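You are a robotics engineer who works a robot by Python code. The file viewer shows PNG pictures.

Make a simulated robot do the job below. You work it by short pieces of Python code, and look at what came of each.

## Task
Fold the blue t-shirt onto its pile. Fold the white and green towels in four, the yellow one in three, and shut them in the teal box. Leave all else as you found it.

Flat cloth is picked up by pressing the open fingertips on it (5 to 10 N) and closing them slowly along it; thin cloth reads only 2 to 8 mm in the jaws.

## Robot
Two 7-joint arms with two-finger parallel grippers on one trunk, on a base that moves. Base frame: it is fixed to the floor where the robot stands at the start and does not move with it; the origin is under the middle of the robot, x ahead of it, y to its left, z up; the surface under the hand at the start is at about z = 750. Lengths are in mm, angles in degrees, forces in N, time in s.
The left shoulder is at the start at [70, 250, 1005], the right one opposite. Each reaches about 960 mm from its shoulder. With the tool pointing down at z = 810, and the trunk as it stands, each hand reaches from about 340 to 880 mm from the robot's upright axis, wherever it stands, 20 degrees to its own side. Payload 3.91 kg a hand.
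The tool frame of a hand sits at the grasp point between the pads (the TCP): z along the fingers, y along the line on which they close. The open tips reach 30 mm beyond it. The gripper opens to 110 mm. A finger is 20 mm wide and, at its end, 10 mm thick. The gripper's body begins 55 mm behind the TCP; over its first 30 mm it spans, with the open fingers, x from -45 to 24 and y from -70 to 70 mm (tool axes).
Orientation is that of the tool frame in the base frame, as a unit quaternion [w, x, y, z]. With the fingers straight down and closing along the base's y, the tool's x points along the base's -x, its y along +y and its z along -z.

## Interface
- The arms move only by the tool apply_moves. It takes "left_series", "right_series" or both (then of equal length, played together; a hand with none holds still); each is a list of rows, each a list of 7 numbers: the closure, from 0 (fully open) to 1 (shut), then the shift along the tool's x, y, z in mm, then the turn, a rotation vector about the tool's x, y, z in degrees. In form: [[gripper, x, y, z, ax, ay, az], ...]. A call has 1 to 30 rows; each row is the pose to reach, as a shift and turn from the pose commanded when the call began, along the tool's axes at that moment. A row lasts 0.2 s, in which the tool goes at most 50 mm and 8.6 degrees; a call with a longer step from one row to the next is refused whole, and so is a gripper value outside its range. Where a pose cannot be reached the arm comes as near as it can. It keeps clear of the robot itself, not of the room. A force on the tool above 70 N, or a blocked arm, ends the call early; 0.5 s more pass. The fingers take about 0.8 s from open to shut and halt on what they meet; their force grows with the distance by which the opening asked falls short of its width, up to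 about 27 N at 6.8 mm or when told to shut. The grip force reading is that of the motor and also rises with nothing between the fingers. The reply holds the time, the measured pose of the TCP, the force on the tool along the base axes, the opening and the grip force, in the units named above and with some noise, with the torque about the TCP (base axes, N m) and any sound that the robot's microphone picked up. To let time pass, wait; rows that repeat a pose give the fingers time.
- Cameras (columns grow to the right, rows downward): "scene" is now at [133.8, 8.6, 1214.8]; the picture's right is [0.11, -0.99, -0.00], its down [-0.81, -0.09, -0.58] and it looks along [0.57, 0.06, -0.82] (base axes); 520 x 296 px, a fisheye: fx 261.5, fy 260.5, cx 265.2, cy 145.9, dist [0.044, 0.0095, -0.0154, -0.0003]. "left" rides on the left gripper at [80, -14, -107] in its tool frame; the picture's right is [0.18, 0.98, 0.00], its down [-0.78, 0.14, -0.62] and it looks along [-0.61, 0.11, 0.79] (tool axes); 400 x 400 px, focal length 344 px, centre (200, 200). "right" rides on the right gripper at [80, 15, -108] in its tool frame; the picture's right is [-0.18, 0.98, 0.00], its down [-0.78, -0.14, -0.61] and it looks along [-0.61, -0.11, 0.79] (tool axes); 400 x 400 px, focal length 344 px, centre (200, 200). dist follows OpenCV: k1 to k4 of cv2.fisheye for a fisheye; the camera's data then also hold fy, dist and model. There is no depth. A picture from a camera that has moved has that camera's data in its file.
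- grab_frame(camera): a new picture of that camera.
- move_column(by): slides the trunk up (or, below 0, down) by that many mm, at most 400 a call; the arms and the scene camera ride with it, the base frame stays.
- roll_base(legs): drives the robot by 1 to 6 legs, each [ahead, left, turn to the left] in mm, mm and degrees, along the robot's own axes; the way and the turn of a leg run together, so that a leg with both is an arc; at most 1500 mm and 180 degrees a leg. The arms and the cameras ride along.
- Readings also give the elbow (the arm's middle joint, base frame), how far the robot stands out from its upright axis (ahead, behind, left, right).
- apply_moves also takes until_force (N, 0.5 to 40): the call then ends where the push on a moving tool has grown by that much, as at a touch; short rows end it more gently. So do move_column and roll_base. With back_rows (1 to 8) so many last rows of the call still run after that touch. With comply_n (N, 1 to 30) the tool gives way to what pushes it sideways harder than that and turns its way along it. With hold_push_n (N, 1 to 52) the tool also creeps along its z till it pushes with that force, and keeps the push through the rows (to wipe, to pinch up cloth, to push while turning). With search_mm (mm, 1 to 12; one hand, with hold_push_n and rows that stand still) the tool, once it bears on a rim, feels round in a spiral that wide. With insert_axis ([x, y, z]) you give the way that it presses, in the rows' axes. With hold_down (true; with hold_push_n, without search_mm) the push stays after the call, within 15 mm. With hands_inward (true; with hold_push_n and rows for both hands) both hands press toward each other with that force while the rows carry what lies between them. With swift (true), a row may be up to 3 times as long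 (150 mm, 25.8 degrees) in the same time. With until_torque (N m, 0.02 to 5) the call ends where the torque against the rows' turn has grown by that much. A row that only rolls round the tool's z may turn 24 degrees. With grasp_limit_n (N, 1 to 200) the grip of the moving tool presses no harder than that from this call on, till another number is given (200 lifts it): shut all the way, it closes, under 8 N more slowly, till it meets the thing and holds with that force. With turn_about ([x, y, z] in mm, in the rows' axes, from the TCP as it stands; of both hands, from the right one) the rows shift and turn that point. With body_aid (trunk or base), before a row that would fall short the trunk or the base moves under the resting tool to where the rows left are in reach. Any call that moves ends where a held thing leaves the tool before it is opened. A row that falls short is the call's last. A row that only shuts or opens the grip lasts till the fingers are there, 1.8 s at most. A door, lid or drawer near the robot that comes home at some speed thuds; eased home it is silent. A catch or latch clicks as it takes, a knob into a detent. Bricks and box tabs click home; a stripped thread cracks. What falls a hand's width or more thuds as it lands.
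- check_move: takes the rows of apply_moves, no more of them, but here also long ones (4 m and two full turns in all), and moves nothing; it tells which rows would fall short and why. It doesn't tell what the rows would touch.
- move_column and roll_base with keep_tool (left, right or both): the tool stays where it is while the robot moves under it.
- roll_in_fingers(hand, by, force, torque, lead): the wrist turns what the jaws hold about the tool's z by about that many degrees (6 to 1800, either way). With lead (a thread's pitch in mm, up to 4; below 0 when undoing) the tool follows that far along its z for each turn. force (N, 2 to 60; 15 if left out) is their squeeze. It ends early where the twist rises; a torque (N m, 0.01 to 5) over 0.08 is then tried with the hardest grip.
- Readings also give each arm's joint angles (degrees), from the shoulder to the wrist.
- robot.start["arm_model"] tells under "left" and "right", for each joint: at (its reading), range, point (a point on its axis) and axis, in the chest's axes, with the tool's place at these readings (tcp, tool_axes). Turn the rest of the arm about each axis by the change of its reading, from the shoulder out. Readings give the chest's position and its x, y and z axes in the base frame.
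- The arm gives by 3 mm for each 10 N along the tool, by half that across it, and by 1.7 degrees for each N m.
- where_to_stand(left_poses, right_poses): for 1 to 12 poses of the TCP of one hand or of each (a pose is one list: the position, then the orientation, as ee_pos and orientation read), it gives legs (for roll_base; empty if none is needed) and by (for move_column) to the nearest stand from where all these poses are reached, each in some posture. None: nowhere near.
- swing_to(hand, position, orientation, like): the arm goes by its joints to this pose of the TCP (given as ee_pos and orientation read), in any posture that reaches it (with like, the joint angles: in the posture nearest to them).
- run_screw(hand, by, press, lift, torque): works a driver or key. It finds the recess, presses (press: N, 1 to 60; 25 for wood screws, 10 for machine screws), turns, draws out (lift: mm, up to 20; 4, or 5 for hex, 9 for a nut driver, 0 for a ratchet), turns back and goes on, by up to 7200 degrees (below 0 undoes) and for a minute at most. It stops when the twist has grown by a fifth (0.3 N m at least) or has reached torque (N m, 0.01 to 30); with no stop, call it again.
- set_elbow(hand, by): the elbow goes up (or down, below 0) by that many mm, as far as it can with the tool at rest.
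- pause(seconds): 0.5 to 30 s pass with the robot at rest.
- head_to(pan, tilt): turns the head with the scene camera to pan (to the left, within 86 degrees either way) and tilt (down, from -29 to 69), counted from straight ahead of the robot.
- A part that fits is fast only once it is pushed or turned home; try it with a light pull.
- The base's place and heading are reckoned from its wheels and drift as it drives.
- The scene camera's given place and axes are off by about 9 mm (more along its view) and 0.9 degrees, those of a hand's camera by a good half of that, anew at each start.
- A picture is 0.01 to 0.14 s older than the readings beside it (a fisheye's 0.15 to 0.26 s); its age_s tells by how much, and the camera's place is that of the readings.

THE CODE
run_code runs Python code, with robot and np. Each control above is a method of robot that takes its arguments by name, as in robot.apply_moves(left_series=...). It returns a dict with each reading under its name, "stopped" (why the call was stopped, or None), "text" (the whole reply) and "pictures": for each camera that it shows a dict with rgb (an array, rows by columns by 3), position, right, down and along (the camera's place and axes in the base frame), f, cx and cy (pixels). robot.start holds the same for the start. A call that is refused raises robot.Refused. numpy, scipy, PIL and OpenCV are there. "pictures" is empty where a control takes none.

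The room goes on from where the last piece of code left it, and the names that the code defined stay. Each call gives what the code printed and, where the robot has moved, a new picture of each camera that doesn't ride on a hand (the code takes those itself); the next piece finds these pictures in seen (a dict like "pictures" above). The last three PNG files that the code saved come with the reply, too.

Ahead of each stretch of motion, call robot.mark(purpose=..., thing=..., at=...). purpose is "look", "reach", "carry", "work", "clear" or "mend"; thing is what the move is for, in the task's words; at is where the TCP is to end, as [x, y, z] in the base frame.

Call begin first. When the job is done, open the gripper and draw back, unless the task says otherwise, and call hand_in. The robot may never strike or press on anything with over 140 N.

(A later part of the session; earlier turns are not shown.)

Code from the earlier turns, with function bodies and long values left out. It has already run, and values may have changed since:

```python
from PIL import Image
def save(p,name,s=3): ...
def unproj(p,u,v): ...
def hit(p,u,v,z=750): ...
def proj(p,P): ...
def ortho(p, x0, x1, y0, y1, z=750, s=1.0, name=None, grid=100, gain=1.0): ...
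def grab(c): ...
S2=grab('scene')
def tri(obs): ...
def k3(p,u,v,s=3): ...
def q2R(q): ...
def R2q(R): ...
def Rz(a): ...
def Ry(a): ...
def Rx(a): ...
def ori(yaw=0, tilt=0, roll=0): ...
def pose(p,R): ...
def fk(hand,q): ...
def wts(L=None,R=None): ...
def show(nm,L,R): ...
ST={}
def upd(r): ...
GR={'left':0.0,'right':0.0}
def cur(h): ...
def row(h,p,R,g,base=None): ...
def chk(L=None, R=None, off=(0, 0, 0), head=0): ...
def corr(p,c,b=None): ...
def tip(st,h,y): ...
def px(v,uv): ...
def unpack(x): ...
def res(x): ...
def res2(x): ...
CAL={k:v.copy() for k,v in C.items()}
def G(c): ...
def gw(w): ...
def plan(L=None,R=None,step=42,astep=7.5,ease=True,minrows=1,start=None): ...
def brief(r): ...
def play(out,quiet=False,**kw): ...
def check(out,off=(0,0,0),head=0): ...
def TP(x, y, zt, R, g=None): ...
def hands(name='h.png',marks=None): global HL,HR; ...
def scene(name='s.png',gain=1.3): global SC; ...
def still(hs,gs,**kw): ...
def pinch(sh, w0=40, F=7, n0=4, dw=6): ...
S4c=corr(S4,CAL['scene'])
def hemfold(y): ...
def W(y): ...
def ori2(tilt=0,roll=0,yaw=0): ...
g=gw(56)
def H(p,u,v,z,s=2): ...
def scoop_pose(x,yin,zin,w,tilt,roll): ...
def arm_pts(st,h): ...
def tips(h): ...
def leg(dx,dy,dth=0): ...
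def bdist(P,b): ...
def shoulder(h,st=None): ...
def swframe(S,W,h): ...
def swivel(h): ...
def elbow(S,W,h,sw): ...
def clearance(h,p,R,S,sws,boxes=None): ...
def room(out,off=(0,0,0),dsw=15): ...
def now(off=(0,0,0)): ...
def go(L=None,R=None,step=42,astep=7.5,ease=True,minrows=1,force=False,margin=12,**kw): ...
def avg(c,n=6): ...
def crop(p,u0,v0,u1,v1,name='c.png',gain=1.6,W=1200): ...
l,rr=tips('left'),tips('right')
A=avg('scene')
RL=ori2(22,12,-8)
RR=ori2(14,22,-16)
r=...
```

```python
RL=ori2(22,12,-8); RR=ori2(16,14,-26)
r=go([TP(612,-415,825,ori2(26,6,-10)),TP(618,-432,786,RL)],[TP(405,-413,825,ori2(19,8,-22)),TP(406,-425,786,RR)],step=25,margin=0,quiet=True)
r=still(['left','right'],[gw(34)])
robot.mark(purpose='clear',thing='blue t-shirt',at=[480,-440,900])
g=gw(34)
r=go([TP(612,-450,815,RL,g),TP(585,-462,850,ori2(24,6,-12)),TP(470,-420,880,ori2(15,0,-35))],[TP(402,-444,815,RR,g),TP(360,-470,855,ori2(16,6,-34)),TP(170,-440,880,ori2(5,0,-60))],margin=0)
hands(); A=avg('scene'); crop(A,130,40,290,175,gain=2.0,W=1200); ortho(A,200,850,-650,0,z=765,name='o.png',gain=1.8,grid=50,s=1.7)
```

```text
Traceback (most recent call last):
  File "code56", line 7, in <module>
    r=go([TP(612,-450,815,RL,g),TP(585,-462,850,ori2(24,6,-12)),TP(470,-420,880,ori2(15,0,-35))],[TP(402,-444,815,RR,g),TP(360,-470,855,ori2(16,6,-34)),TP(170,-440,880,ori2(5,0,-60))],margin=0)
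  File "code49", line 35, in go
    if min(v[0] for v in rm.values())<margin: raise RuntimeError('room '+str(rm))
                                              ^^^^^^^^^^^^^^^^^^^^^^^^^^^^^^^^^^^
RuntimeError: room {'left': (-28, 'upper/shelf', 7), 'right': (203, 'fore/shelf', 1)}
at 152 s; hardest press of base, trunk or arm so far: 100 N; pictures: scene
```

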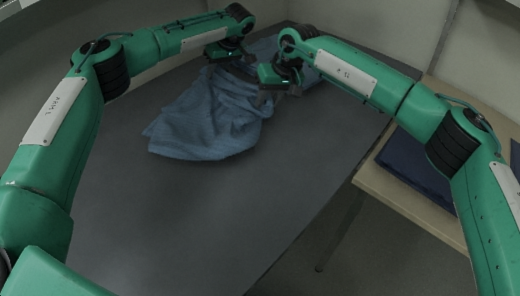

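```python
print(now(),swivel('left'),ST['left_elbow'])
r=go([TP(612,-450,815,RL,g),TP(600,-462,848,ori2(26,4,-14))],[TP(402,-444,815,RR,g),TP(370,-470,860,ori2(16,6,-34))],margin=0)
r=upd(robot.roll_base(legs=[leg(-150,-60)])); brief(r); print(now())
hands(); A=avg('scene'); crop(A,110,20,300,175,gain=2.0,W=1200); ortho(A,200,850,-650,0,z=765,name='o.png',gain=1.8,grid=50,s=1.7)
```

```text
{'left': (98, 'upper/shelf'), 'right': (224, 'fore/shelf')} 7.741311293078827 [513.1, -87.9, 1013.8]
t=153.5 stop=None
 left p=[587.5, -461.1, 873.9] F=[-0.7, 0.3, -0.2] w=33.6 gf=0.0 q=[97, 27, -97, 59, 71, -90, 81] elb=[519, -78, 1045]
 right p=[361.9, -468.6, 887.8] F=[0.5, 0.1, 0.1] w=34.6 gf=0.0 q=[93, 2, -83, 61, -93, 81, -150] elb=[-59, -399, 1025]
 chest [-38.9, 126.9, 1001.7] base [-43.8, 132.1, -64.0]
 left joints allow a turn about the tool's z of: [250.0, -90.0] | right joints allow a turn about the tool's z of: [320.0, -20.0] | hardest press of base, trunk or arm so far: 100 N | stops so far: 1
t=155.5 stop=None
 left p=[435.4, -521.7, 874.1] F=[-0.7, 0.3, 0.0] w=33.6 gf=0.1 q=[97, 27, -97, 59, 71, -90, 81] elb=[367, -139, 1045]
 right p=[209.8, -529.3, 887.8] F=[0.4, 0.1, 0.2] w=34.6 gf=0.1 q=[93, 2, -83, 61, -93, 81, -150] elb=[-210, -459, 1025]
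 chest [-190.9, 66.6, 1001.8] base [-194.9, 75.4, -64.1]
 hardest press of base, trunk or arm so far: 100 N | stops so far: 1
{'left': (155, 'upper/shelf'), 'right': (227, 'fore/rshelf')}
at 156 s; hardest press of base, trunk or arm so far: 100 N; pictures: scene, h.png, c.png, o.png
```

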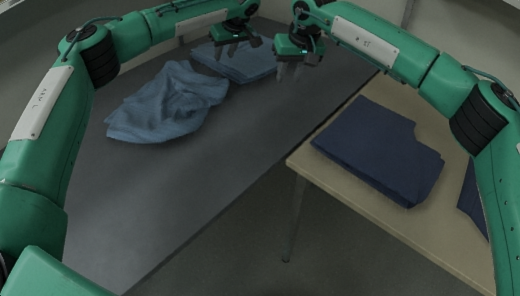

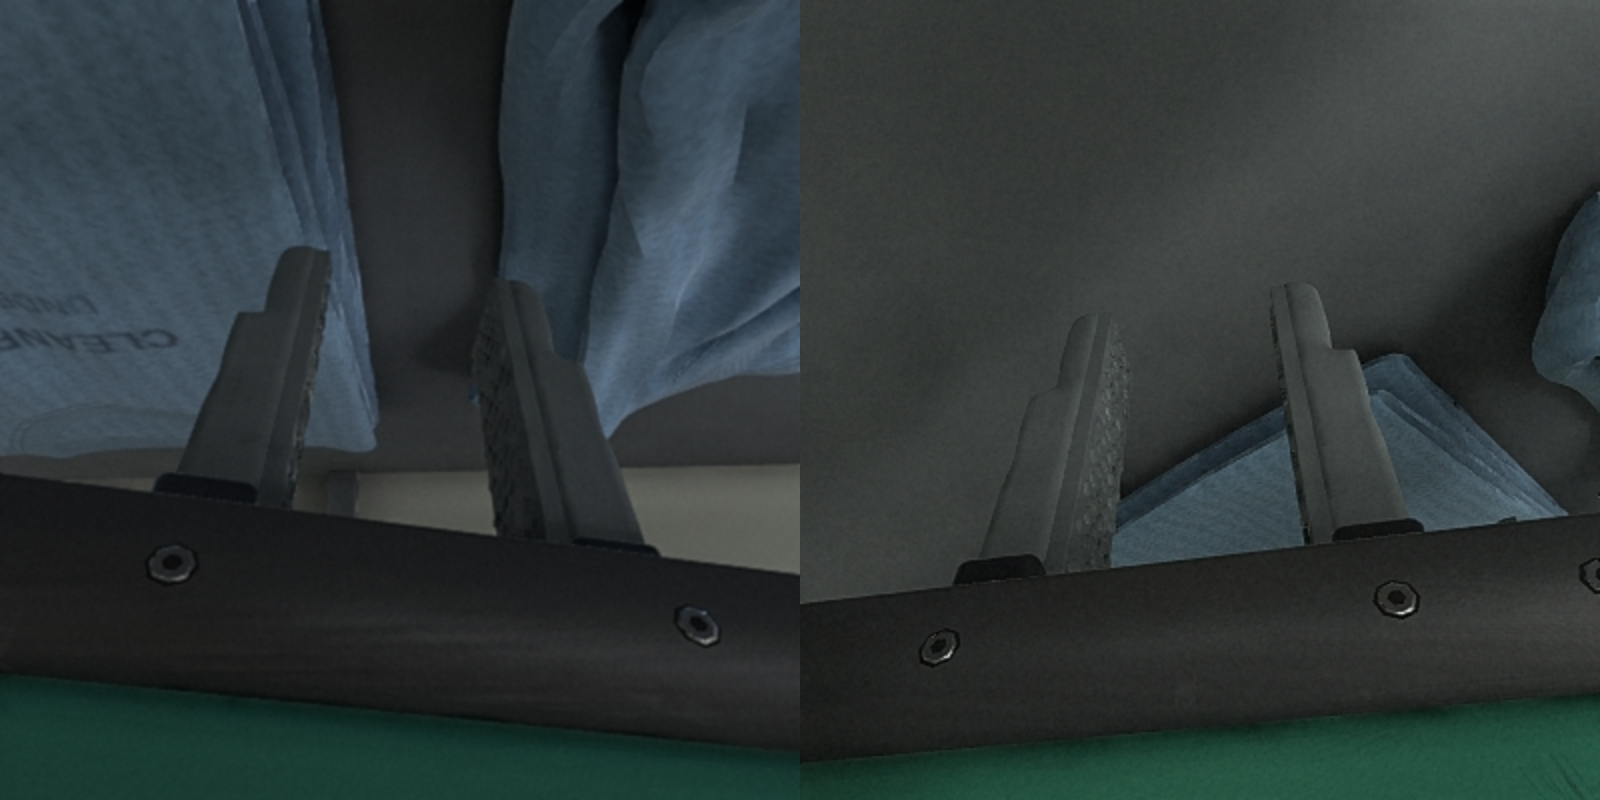

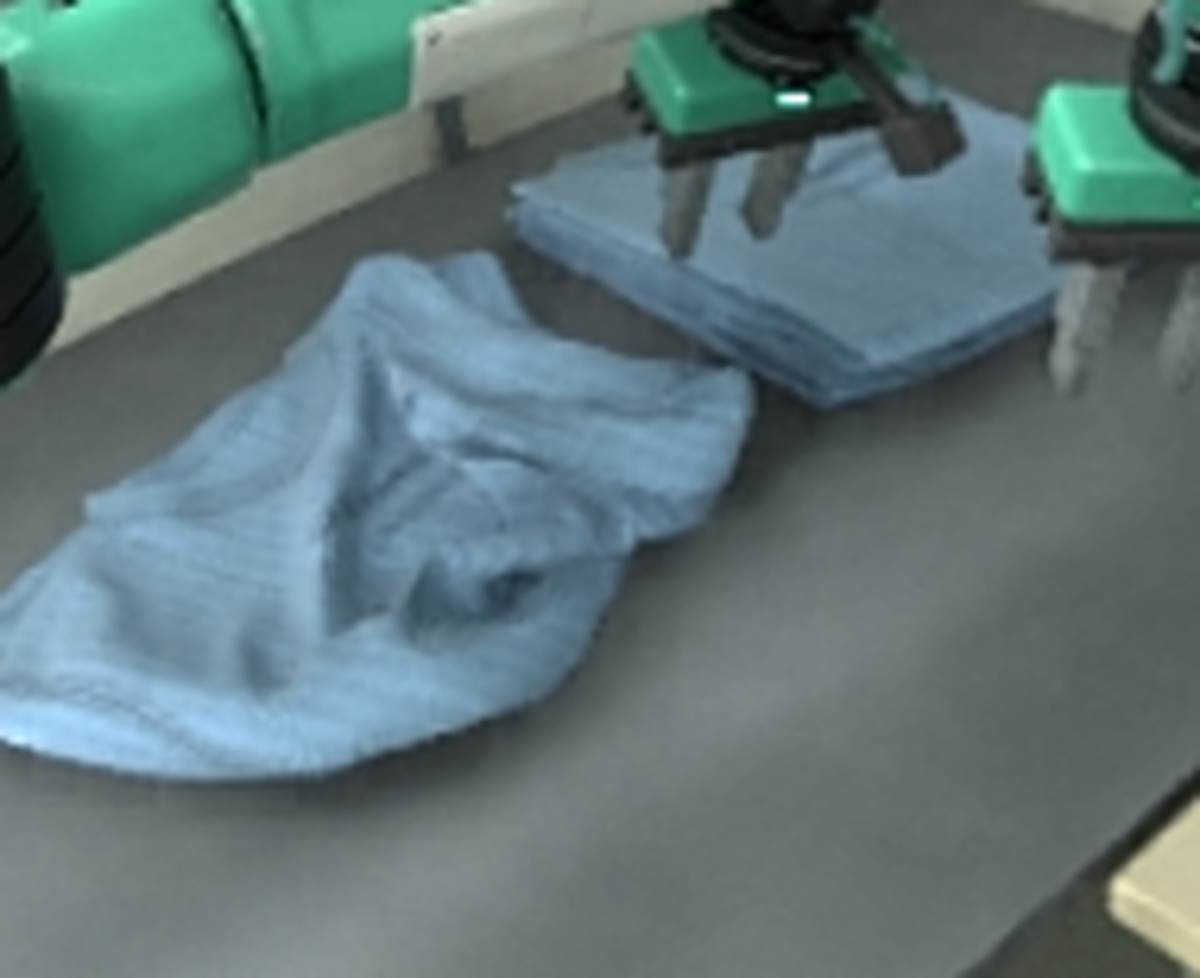

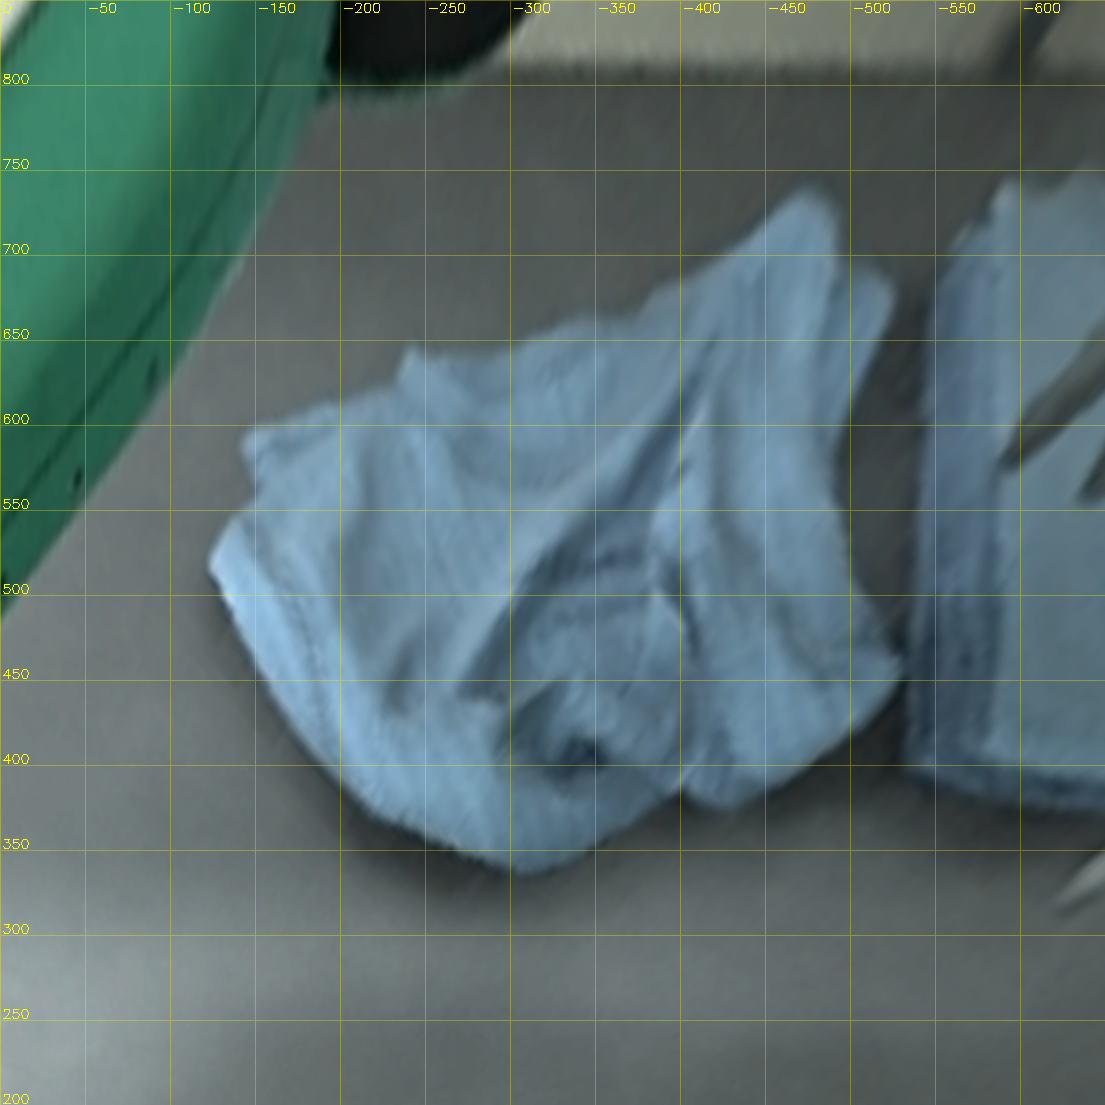

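```python
def leg_to(x,y,hd):
    bx,by,h=ST['robot x, y, heading']; th=np.radians(hd-h); d=(Rz(-h)@np.array([x-bx,y-by,0]))[:2]
    if abs(th)>1e-3:
        M=np.array([[np.sin(th),-(1-np.cos(th))],[1-np.cos(th),np.sin(th)]])/th; d=np.linalg.solve(M,d)
    return [float(d[0]),float(d[1]),float(hd-h)]
def sweep(lg,n=12):
    # clearance of the riding arms along a leg
    bx,by,h=ST['robot x, y, heading']; res={}; path=[]
    for t in np.linspace(0,1,n):
        th=np.radians(lg[2])*t
        M=np.array([[np.sin(th),-(1-np.cos(th))],[1-np.cos(th),np.sin(th)]])/th if abs(th)>1e-4 else np.eye(2)
        d=Rz(h)@np.r_[M@(np.array(lg[:2])*t),0]; b=np.array([bx,by,0.]); Q=Rz(lg[2]*t); path.append((b+d)[:2].round())
        for hh in('left','right'):
            p,R=cur(hh); c=clearance(hh,b+d+Q@(p-b),Q@R,b+d+Q@(shoulder(hh)-b),(swivel(hh),)); res[hh]=min(res.get(hh,c),c)
    legd=min(np.hypot(p[0]-lx,p[1]-ly) for p in path for lx,ly in((70,-431),(160,374),(-640,-431)))
    return res,round(legd)
lg=leg_to(-110,-120,0); print(lg,sweep(lg))
robot.mark(purpose='mend',thing='blue t-shirt',at=[600,-140,850])
r=upd(robot.roll_base(legs=[lg])); brief(r)
r=upd(robot.head_to(pan=-15,tilt=42))
A=avg('scene'); save({'rgb':np.clip(A['rgb']*1.6,0,255)},'s.png'); ortho(A,200,850,-650,0,z=765,name='o.png',gain=1.8,grid=50,s=1.7); hands()
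```

```text
[185.15688545559644, -127.09011937624585, 64.1] ({'left': (62, 'hand/wall'), 'right': (44, 'fore/shelf')}, 359)
t=158.8 stop=None
 left p=[696.4, 189.0, 874.5] F=[-0.7, -0.6, 0.5] w=33.6 gf=0.1 q=[97, 27, -97, 59, 71, -90, 81] elb=[321, 292, 1045]
 right p=[606.6, -17.6, 888.2] F=[0.1, 0.3, 0.1] w=34.6 gf=0.0 q=[93, 2, -83, 61, -93, 81, -150] elb=[363, -368, 1025]
 chest [-103.5, -123.6, 1001.8] base [-109.0, -126.3, 0.3]
 hardest press of base, trunk or arm so far: 100 N | stops so far: 1
at 160 s; hardest press of base, trunk or arm so far: 100 N; pictures: scene, s.png, o.png, h.png
```

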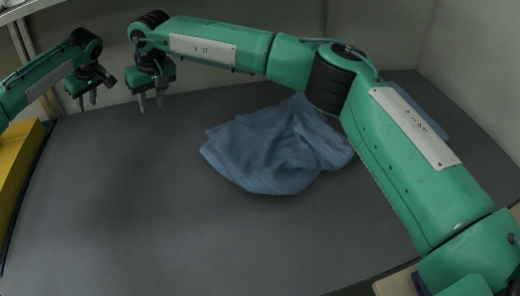

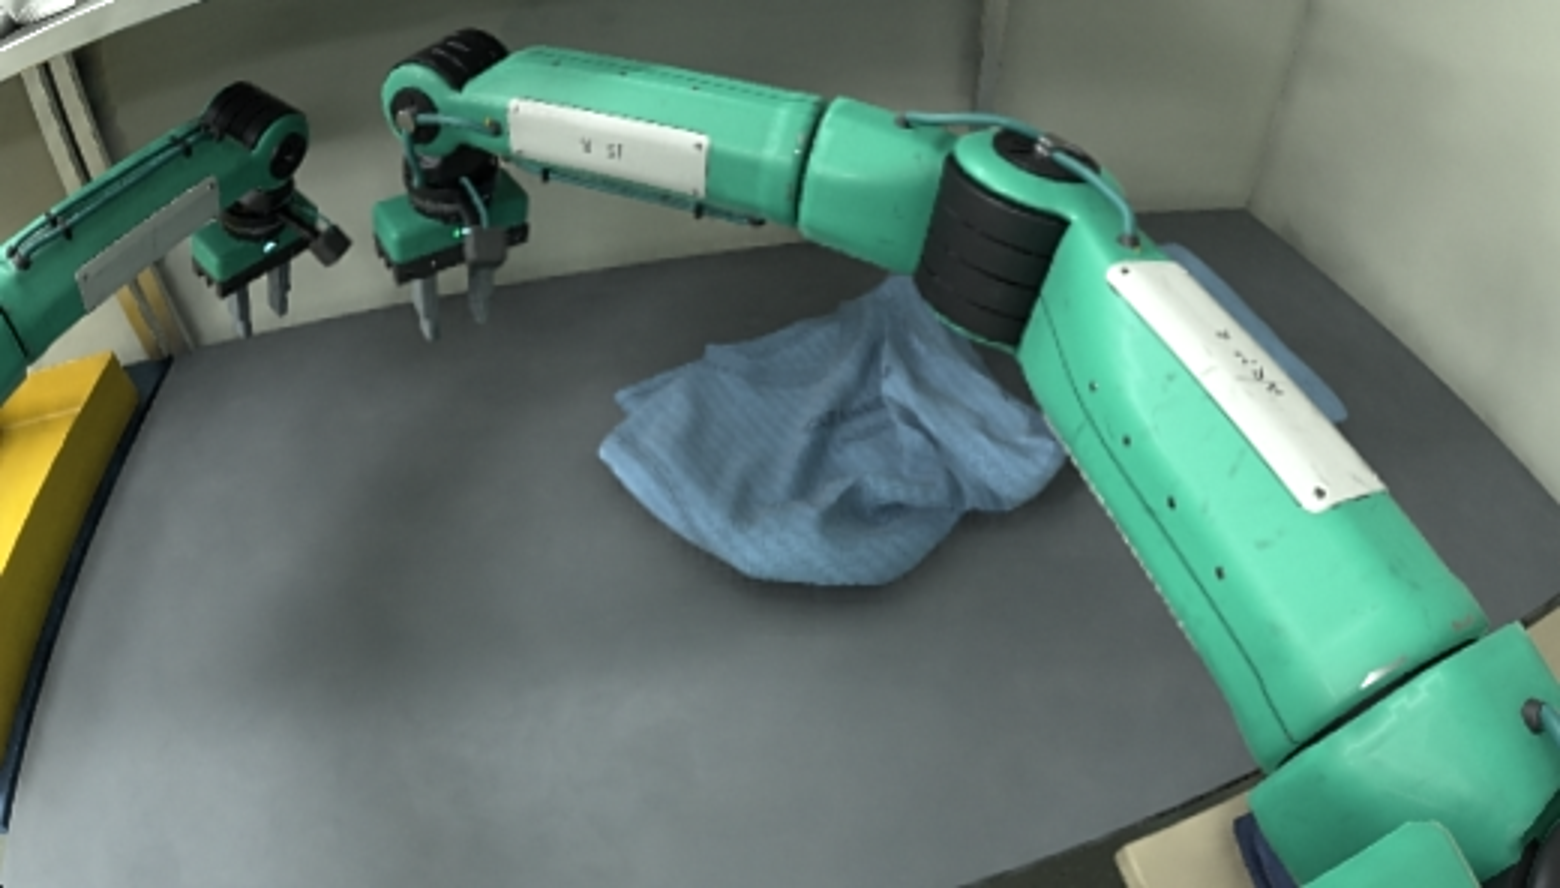

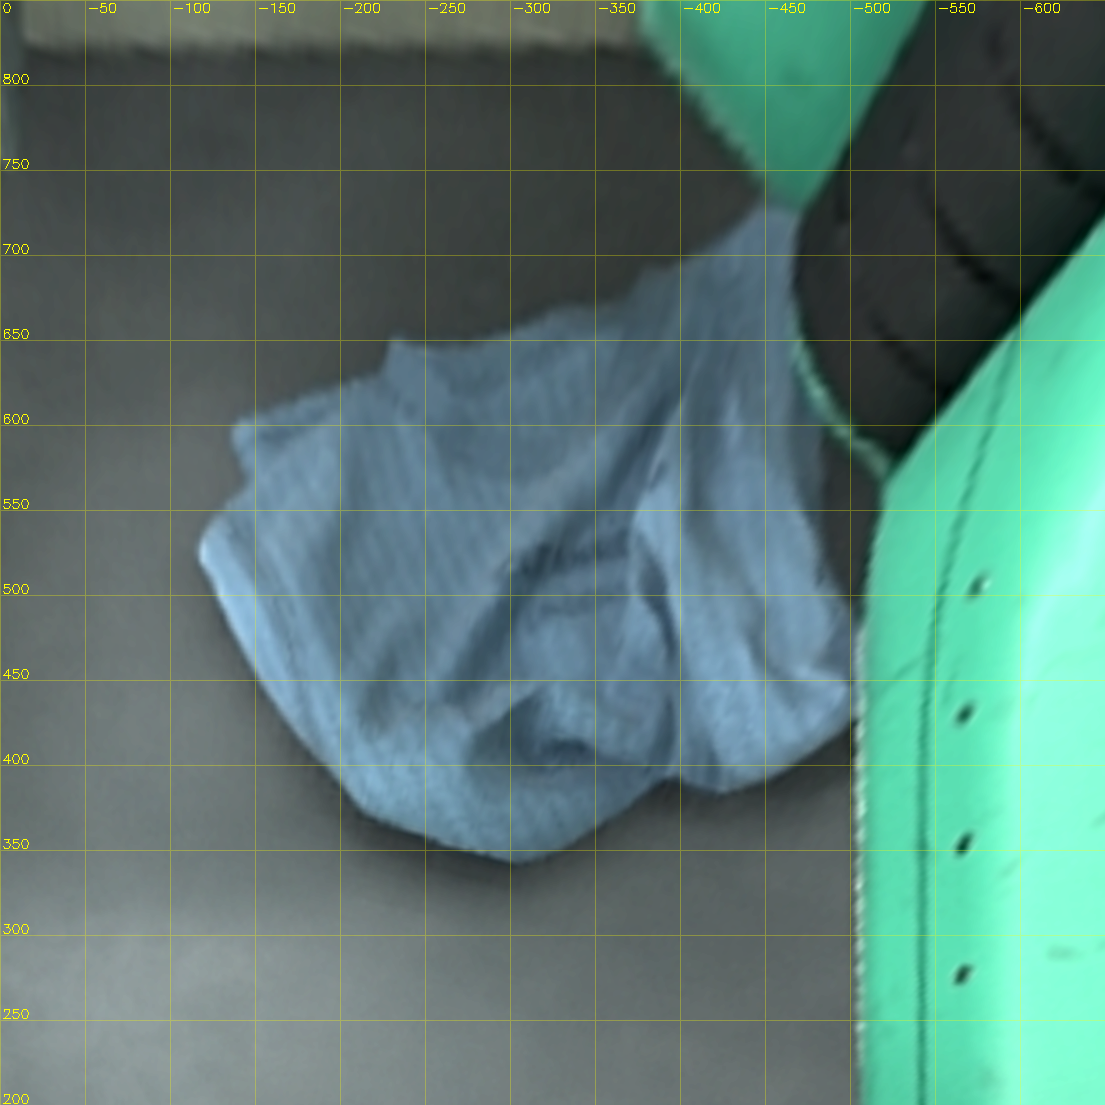

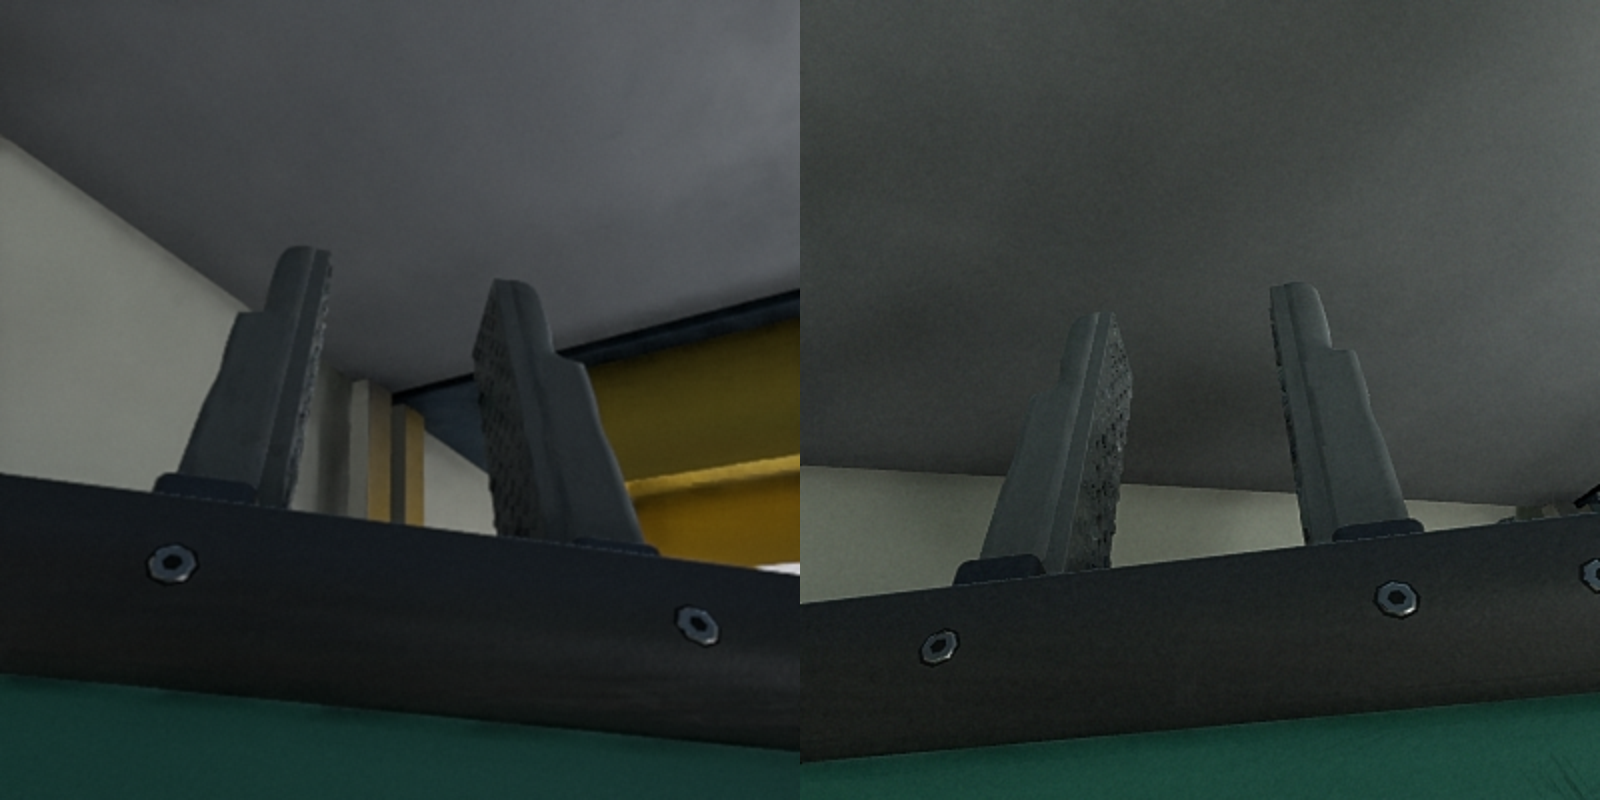

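```python
robot.mark(purpose='reach',thing='blue t-shirt',at=[595,-140,860])
r=go([TP(650,30,850,ori(10,14)),TP(600,-135,830,ori(-10,5))],[TP(625,-270,870,ori(0,15)),TP(670,-500,850,ori(-10,14))],margin=0)
hands()
a=ortho(HL,500,700,-240,-60,z=757,gain=1.8,grid=20,s=4); b_=ortho(HR,580,780,-590,-410,z=760,gain=1.8,grid=20,s=4)
Image.fromarray(np.hstack([a,b_])).save('o.png')
```

```text
t=163.9 stop=None
 left p=[597.5, -133.7, 858.6] F=[-0.1, -0.8, -0.1] w=33.6 gf=0.0 q=[94, 9, -88, 66, 89, -90, 47] elb=[357, 168, 1028]
 right p=[663.2, -498.2, 879.1] F=[0.0, 0.3, 0.0] w=34.6 gf=0.2 q=[94, 43, -86, 68, -98, 85, -145] elb=[272, -629, 1023]
 chest [-103.7, -126.1, 1001.3] base [-109.1, -126.3, 0.3]
 left joints allow a turn about the tool's z of: [210.0, -120.0] | right joints allow a turn about the tool's z of: [320.0, -20.0] | hardest press of base, trunk or arm so far: 100 N | stops so far: 1
at 164 s; hardest press of base, trunk or arm so far: 100 N; pictures: scene, h.png, o.png
```

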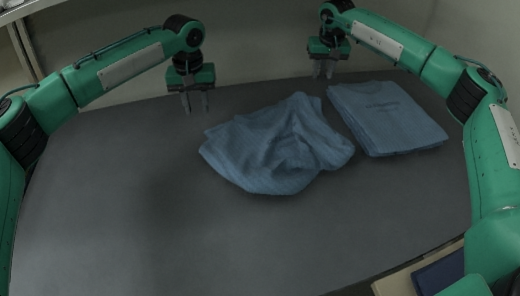

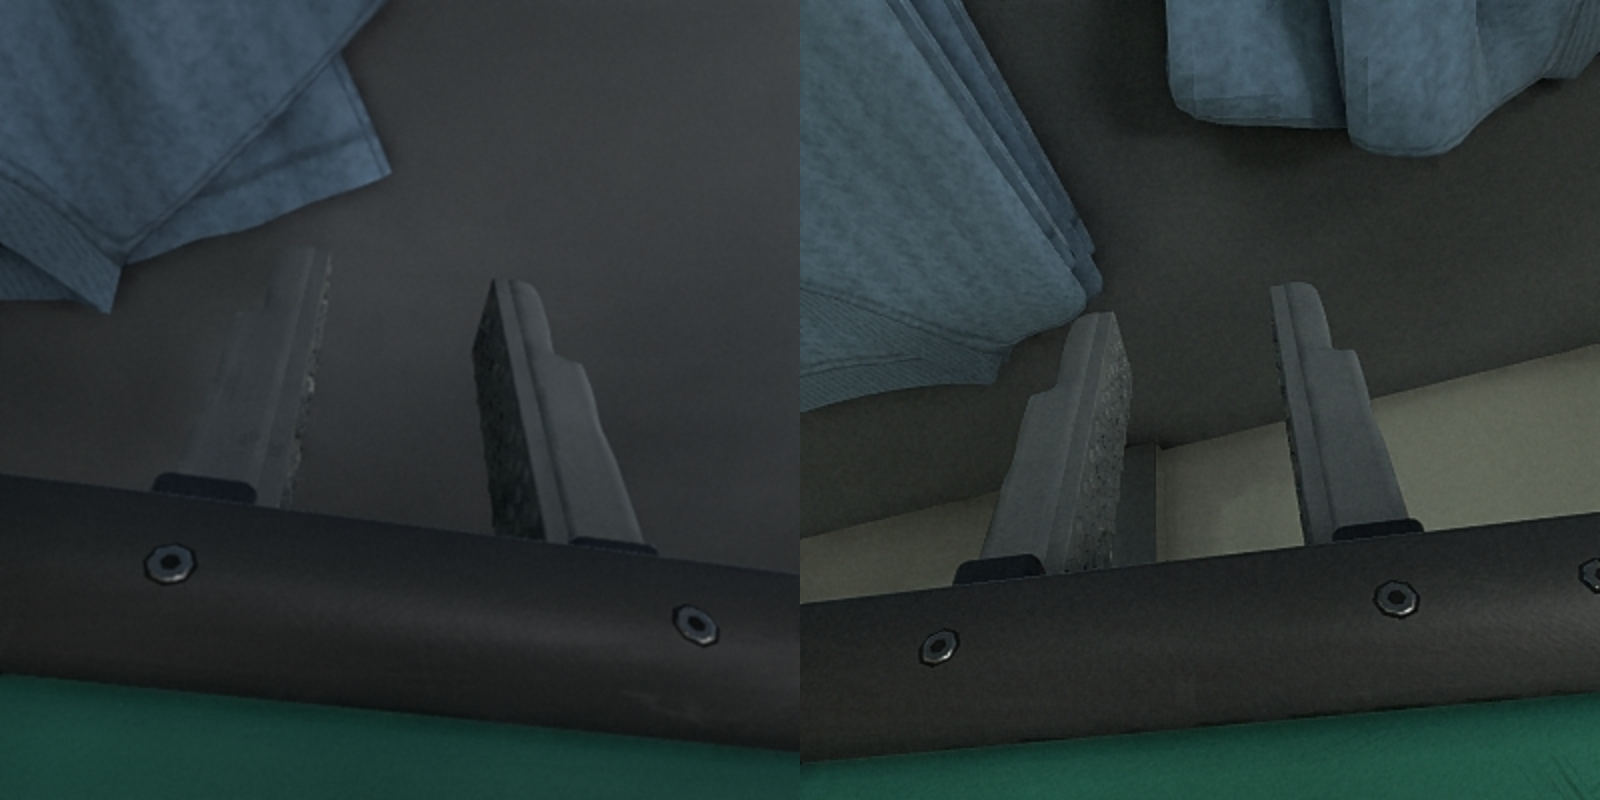

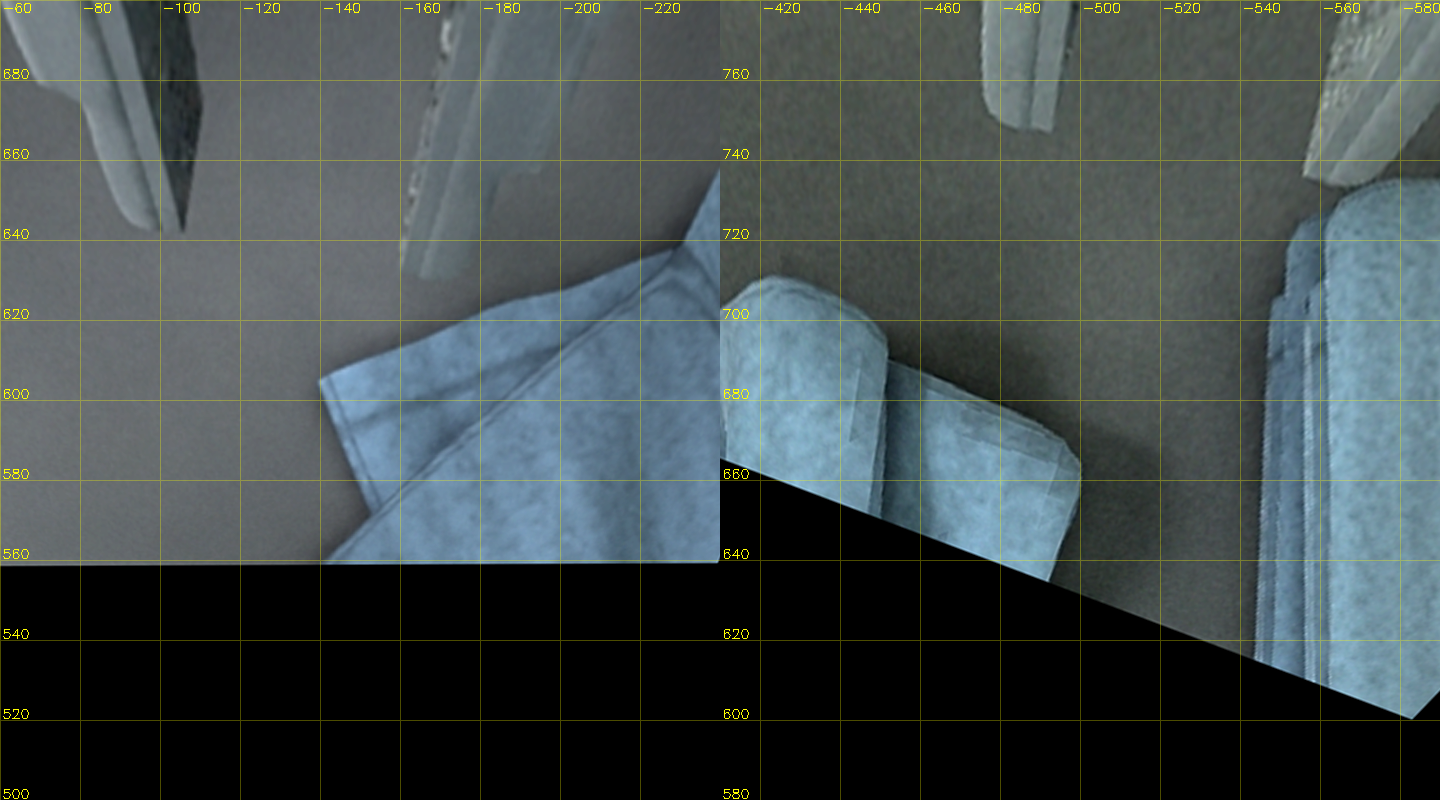

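```python
RL=ori(20,0); RR=ori(-16,4,6)
r=go([TP(605,-162,795,RL,gw(28)),TP(606,-163,760,RL,gw(28))],[TP(652,-487,815,RR,gw(44)),TP(646,-484,768,RR,gw(44))],step=22,margin=0,quiet=True)
robot.mark(purpose='mend',thing='blue t-shirt',at=[608,-172,784])
def pinch2(spec,F=7,n0=5,n=5):
    # spec: hand -> (w0, share, end width guess)
    args={}
    for h,(w0,s,we) in spec.items():
        ws=list(np.linspace(w0,14,n+1)[1:])+[0,0,0]
        args[h+'_series']=[[gw(w0),0,0,0,0,0,0]]*n0+[[gw(w),0,float(s*(w0-max(w,we))/2),0,0,0,0] for w in ws]
    r=upd(robot.apply_moves(**args,hold_push_n=F))
    for h in spec: GR[h]=1.0
    brief(r); return r
r=pinch2({'left':(28,-0.8,5),'right':(44,0.8,8)},n0=6,n=4)
hands()
```

```text
t=170.4 stop=None
 left p=[608.5, -171.9, 785.1] F=[-0.9, 0.7, 6.3] w=2.2 gf=26.7 q=[88, 0, -90, 52, 88, -88, 71] elb=[360, 107, 986]
 right p=[648.0, -472.5, 790.3] F=[-0.4, -0.6, 6.4] w=6.7 gf=10.0 q=[86, 41, -85, 64, -92, 84, -140] elb=[280, -619, 979]
 chest [-104.9, -125.9, 1000.3] base [-109.1, -126.3, 0.3]
 left_mean force: [-0.59, 0.72, 7.31] | right_mean force: [-0.42, -0.84, 6.61] | left joints allow a turn about the tool's z of: [240.0, -100.0] | right joints allow a turn about the tool's z of: [310.0, -30.0] | hardest press of base, trunk or arm so far: 100 N | stops so far: 1
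at 170 s; hardest press of base, trunk or arm so far: 100 N; pictures: scene, h.png
```

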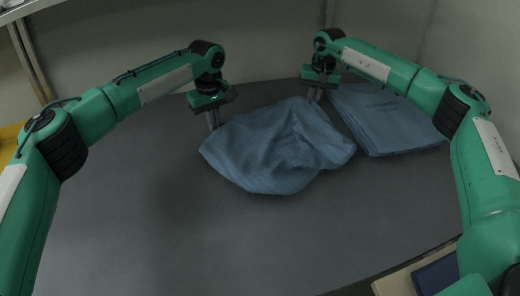

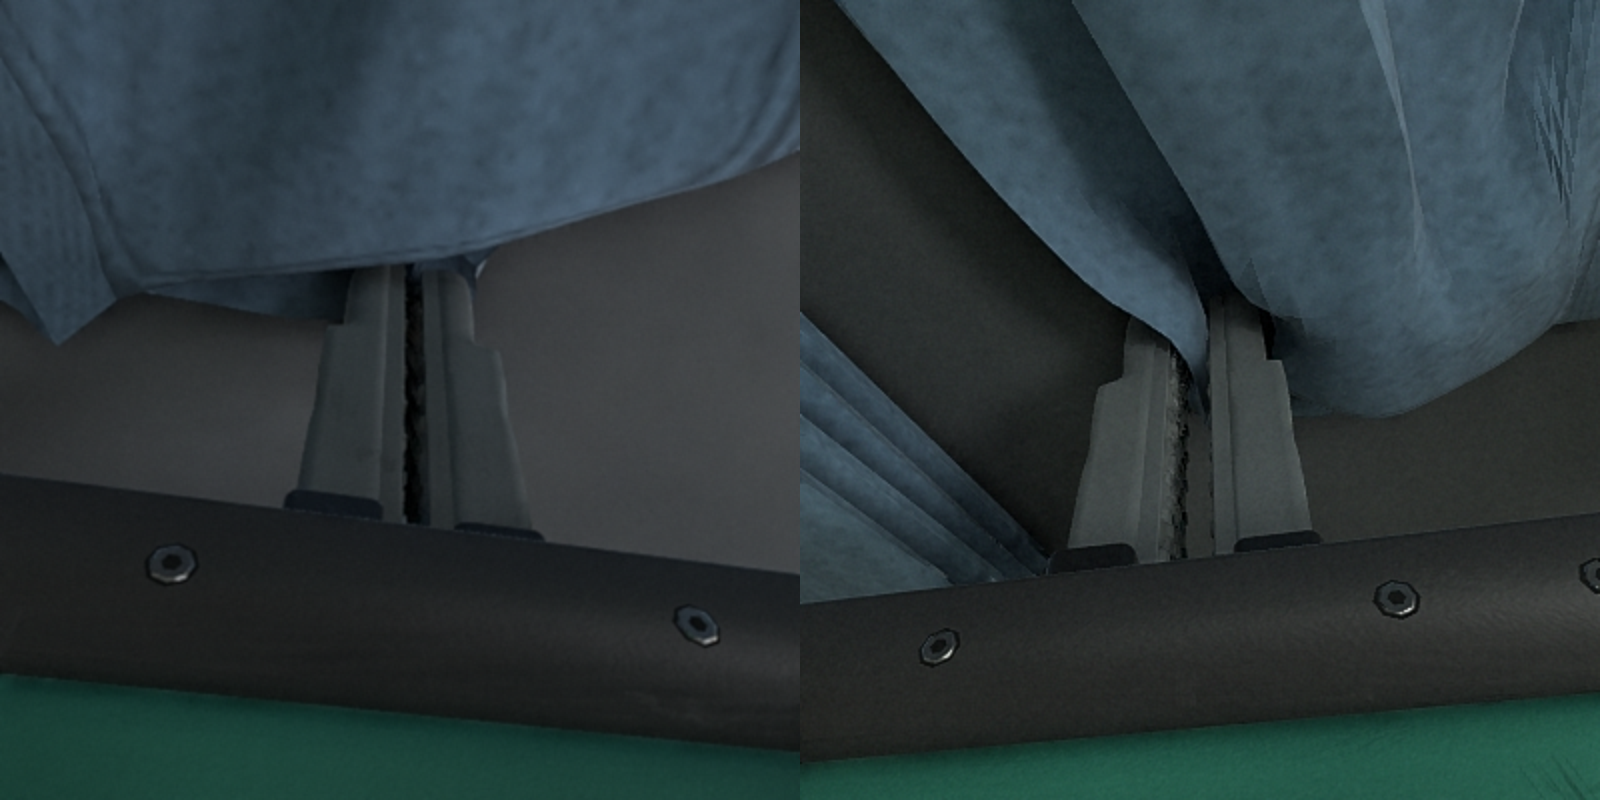

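```python
robot.mark(purpose='mend',thing='blue t-shirt',at=[350,-60,1500])
L=[TP(605,-170,800,ori(18,6),1),TP(570,-155,870,ori(12,22)),TP(470,-110,950,ori(5,32)),TP(350,-60,1040,ori(0,32))]
R=[TP(640,-472,805,ori(-15,8,4),1),TP(590,-462,870,ori(-10,22)),TP(475,-420,950,ori(-5,32)),TP(350,-372,1040,ori(0,32))]
o=plan(L,R,step=34); print(check(o),room(o))
r=go(L,R,step=34,grasp_limit_n=200,margin=5)
print(now((0,0,60)),now((0,0,120)))
r=upd(robot.move_column(by=400)); brief(r)
r=upd(robot.head_to(pan=-10,tilt=45))
hands(); scene()
```

```text
every row is in reach {'left': (54, 'fore/shelf', 3), 'right': (12, 'upper/rshelf', 10)}
t=173.7 stop=None
 left p=[334.0, -61.2, 1061.8] F=[-0.6, -1.6, -0.4] w=2.2 gf=26.4 q=[117, 29, -77, 124, 92, -101, 95] elb=[276, 303, 1172]
 right p=[332.9, -371.4, 1060.0] F=[0.3, 0.6, -0.5] w=4.8 gf=26.9 q=[113, 60, -71, 133, -86, 102, -108] elb=[162, -710, 1092]
 chest [-105.5, -125.8, 1002.1] base [-109.1, -126.3, 0.3]
 left joints allow a turn about the tool's z of: [260.0, -80.0] | right joints allow a turn about the tool's z of: [280.0, -60.0] | hardest press of base, trunk or arm so far: 100 N | stops so far: 1
{'left': (199, 'hand/shelf'), 'right': (16, 'upper/rshelf')} {'left': (209, 'hand/shelf'), 'right': (14, 'upper/rshelf')}
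t=179.5 stop=None
 left p=[334.9, -60.9, 1460.3] F=[-0.7, -1.4, -0.7] w=2.2 gf=26.9 q=[118, 29, -78, 124, 92, -101, 96] elb=[276, 304, 1572]
 right p=[334.1, -371.4, 1459.6] F=[0.0, 0.6, -1.0] w=4.8 gf=27.0 q=[114, 60, -72, 133, -86, 101, -108] elb=[159, -711, 1494]
 chest [-104.0, -126.0, 1401.4] base [-109.1, -126.3, 0.3]
 hardest press of base, trunk or arm so far: 100 N | stops so far: 1
at 181 s; hardest press of base, trunk or arm so far: 100 N; pictures: scene, h.png, s.png
```

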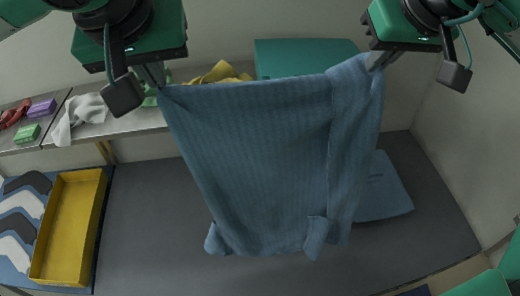

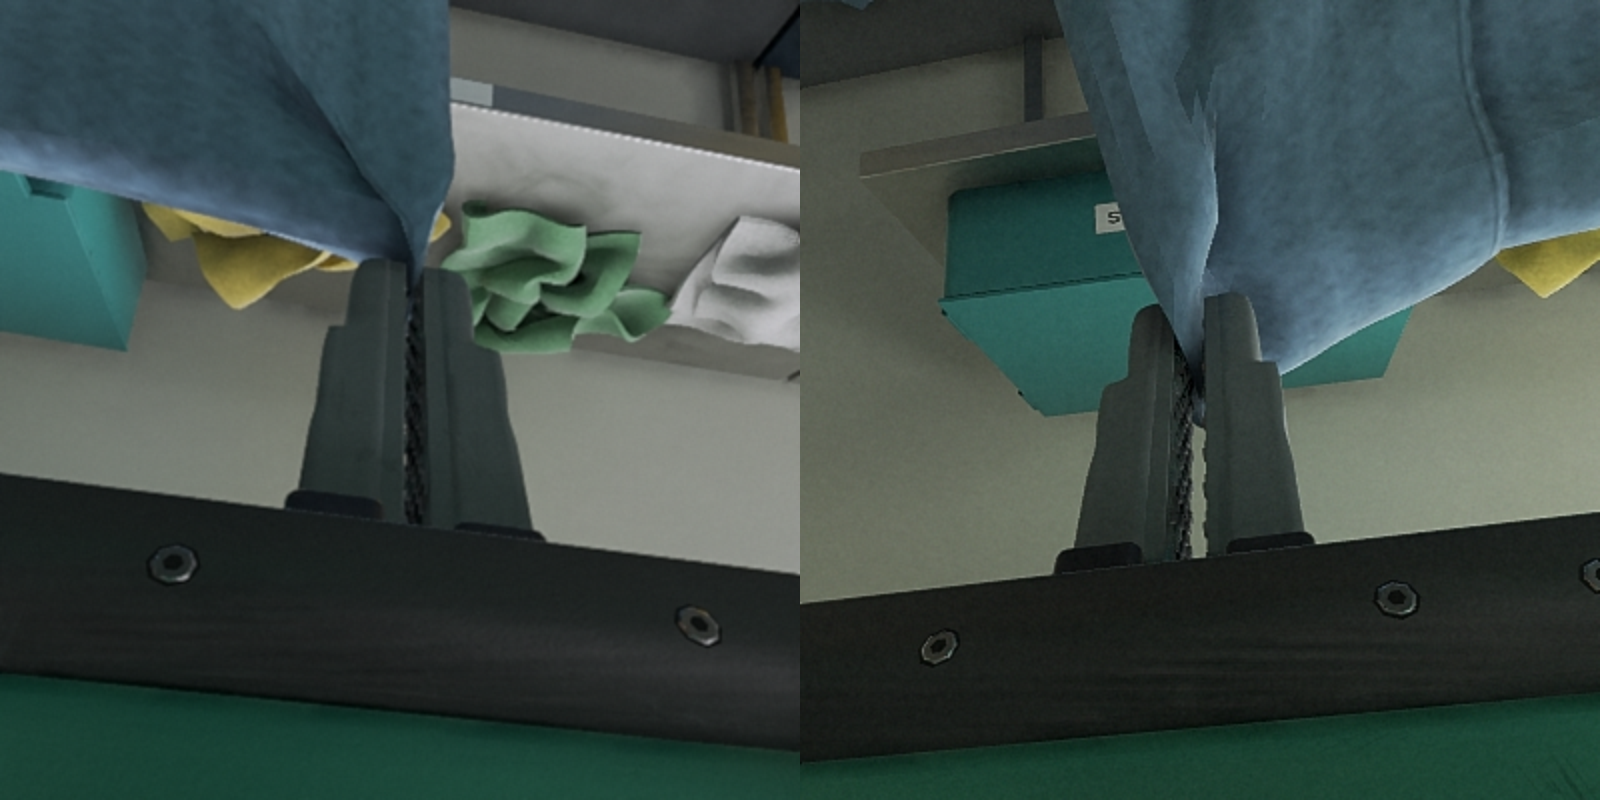

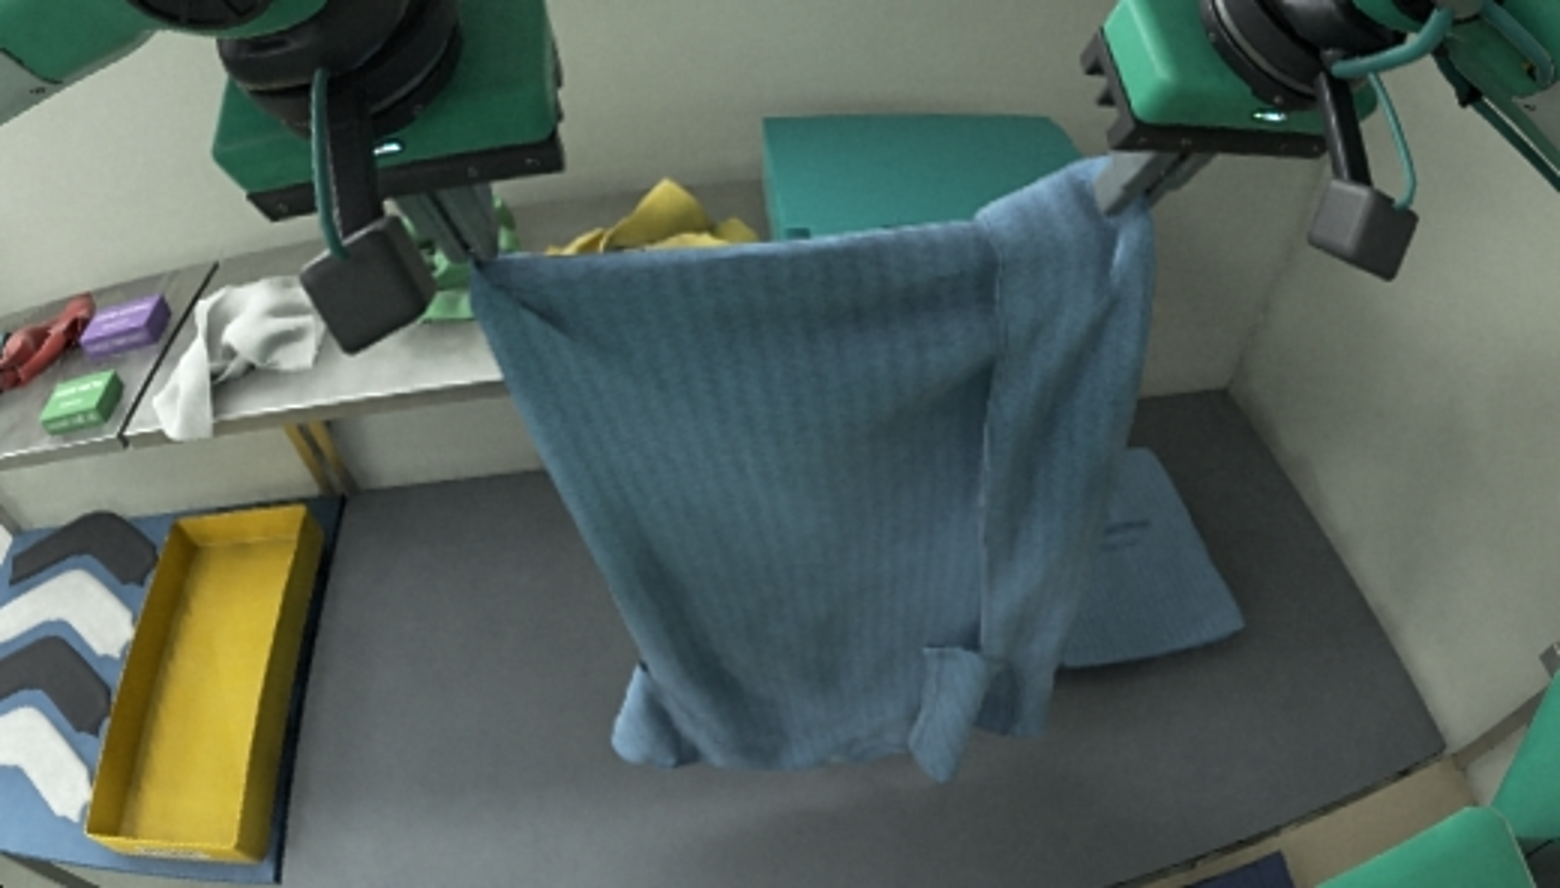

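```python
SHELF0=SC
for u,v in [(135,805),(320,490),(190,690)]: print('machine',hit(S4c,u/3-.33,v/3-.33,0).round())
S2c=corr(S2,CAL['scene']); print('rshelf',[hit(S2c,u/3-.33,v/3-.33,1189).round() for u,v in[(783,230),(1180,253)]])
robot.mark(purpose='mend',thing='blue t-shirt',at=[55,110,1060])
lg=leg_to(-395,46,0); r=upd(robot.roll_base(legs=[lg])); brief(r); print(tips('left'),tips('right'))
scene()
```

```text
machine [-1184.  1076.     0.]
machine [-1174.  2461.     0.]
machine [-1199.  1453.     0.]
rshelf [array([ 114., -831., 1189.]), array([-258., -826., 1189.])]
t=183.3 stop=None
 left p=[44.3, 114.4, 1462.0] F=[-1.0, -1.3, -0.8] w=2.2 gf=27.5 q=[117, 29, -78, 124, 92, -100, 95] elb=[-9, 477, 1571]
 right p=[41.6, -195.6, 1461.8] F=[-0.4, 0.8, -0.8] w=4.8 gf=27.1 q=[114, 60, -72, 133, -86, 101, -108] elb=[-131, -536, 1494]
 chest [-397.4, 52.2, 1401.5] base [-396.3, 51.2, -0.0]
 hardest press of base, trunk or arm so far: 100 N | stops so far: 1
[  59.74  114.36 1437.45] [  57.14 -195.82 1437.32]
at 184 s; hardest press of base, trunk or arm so far: 100 N; pictures: scene, s.png
```

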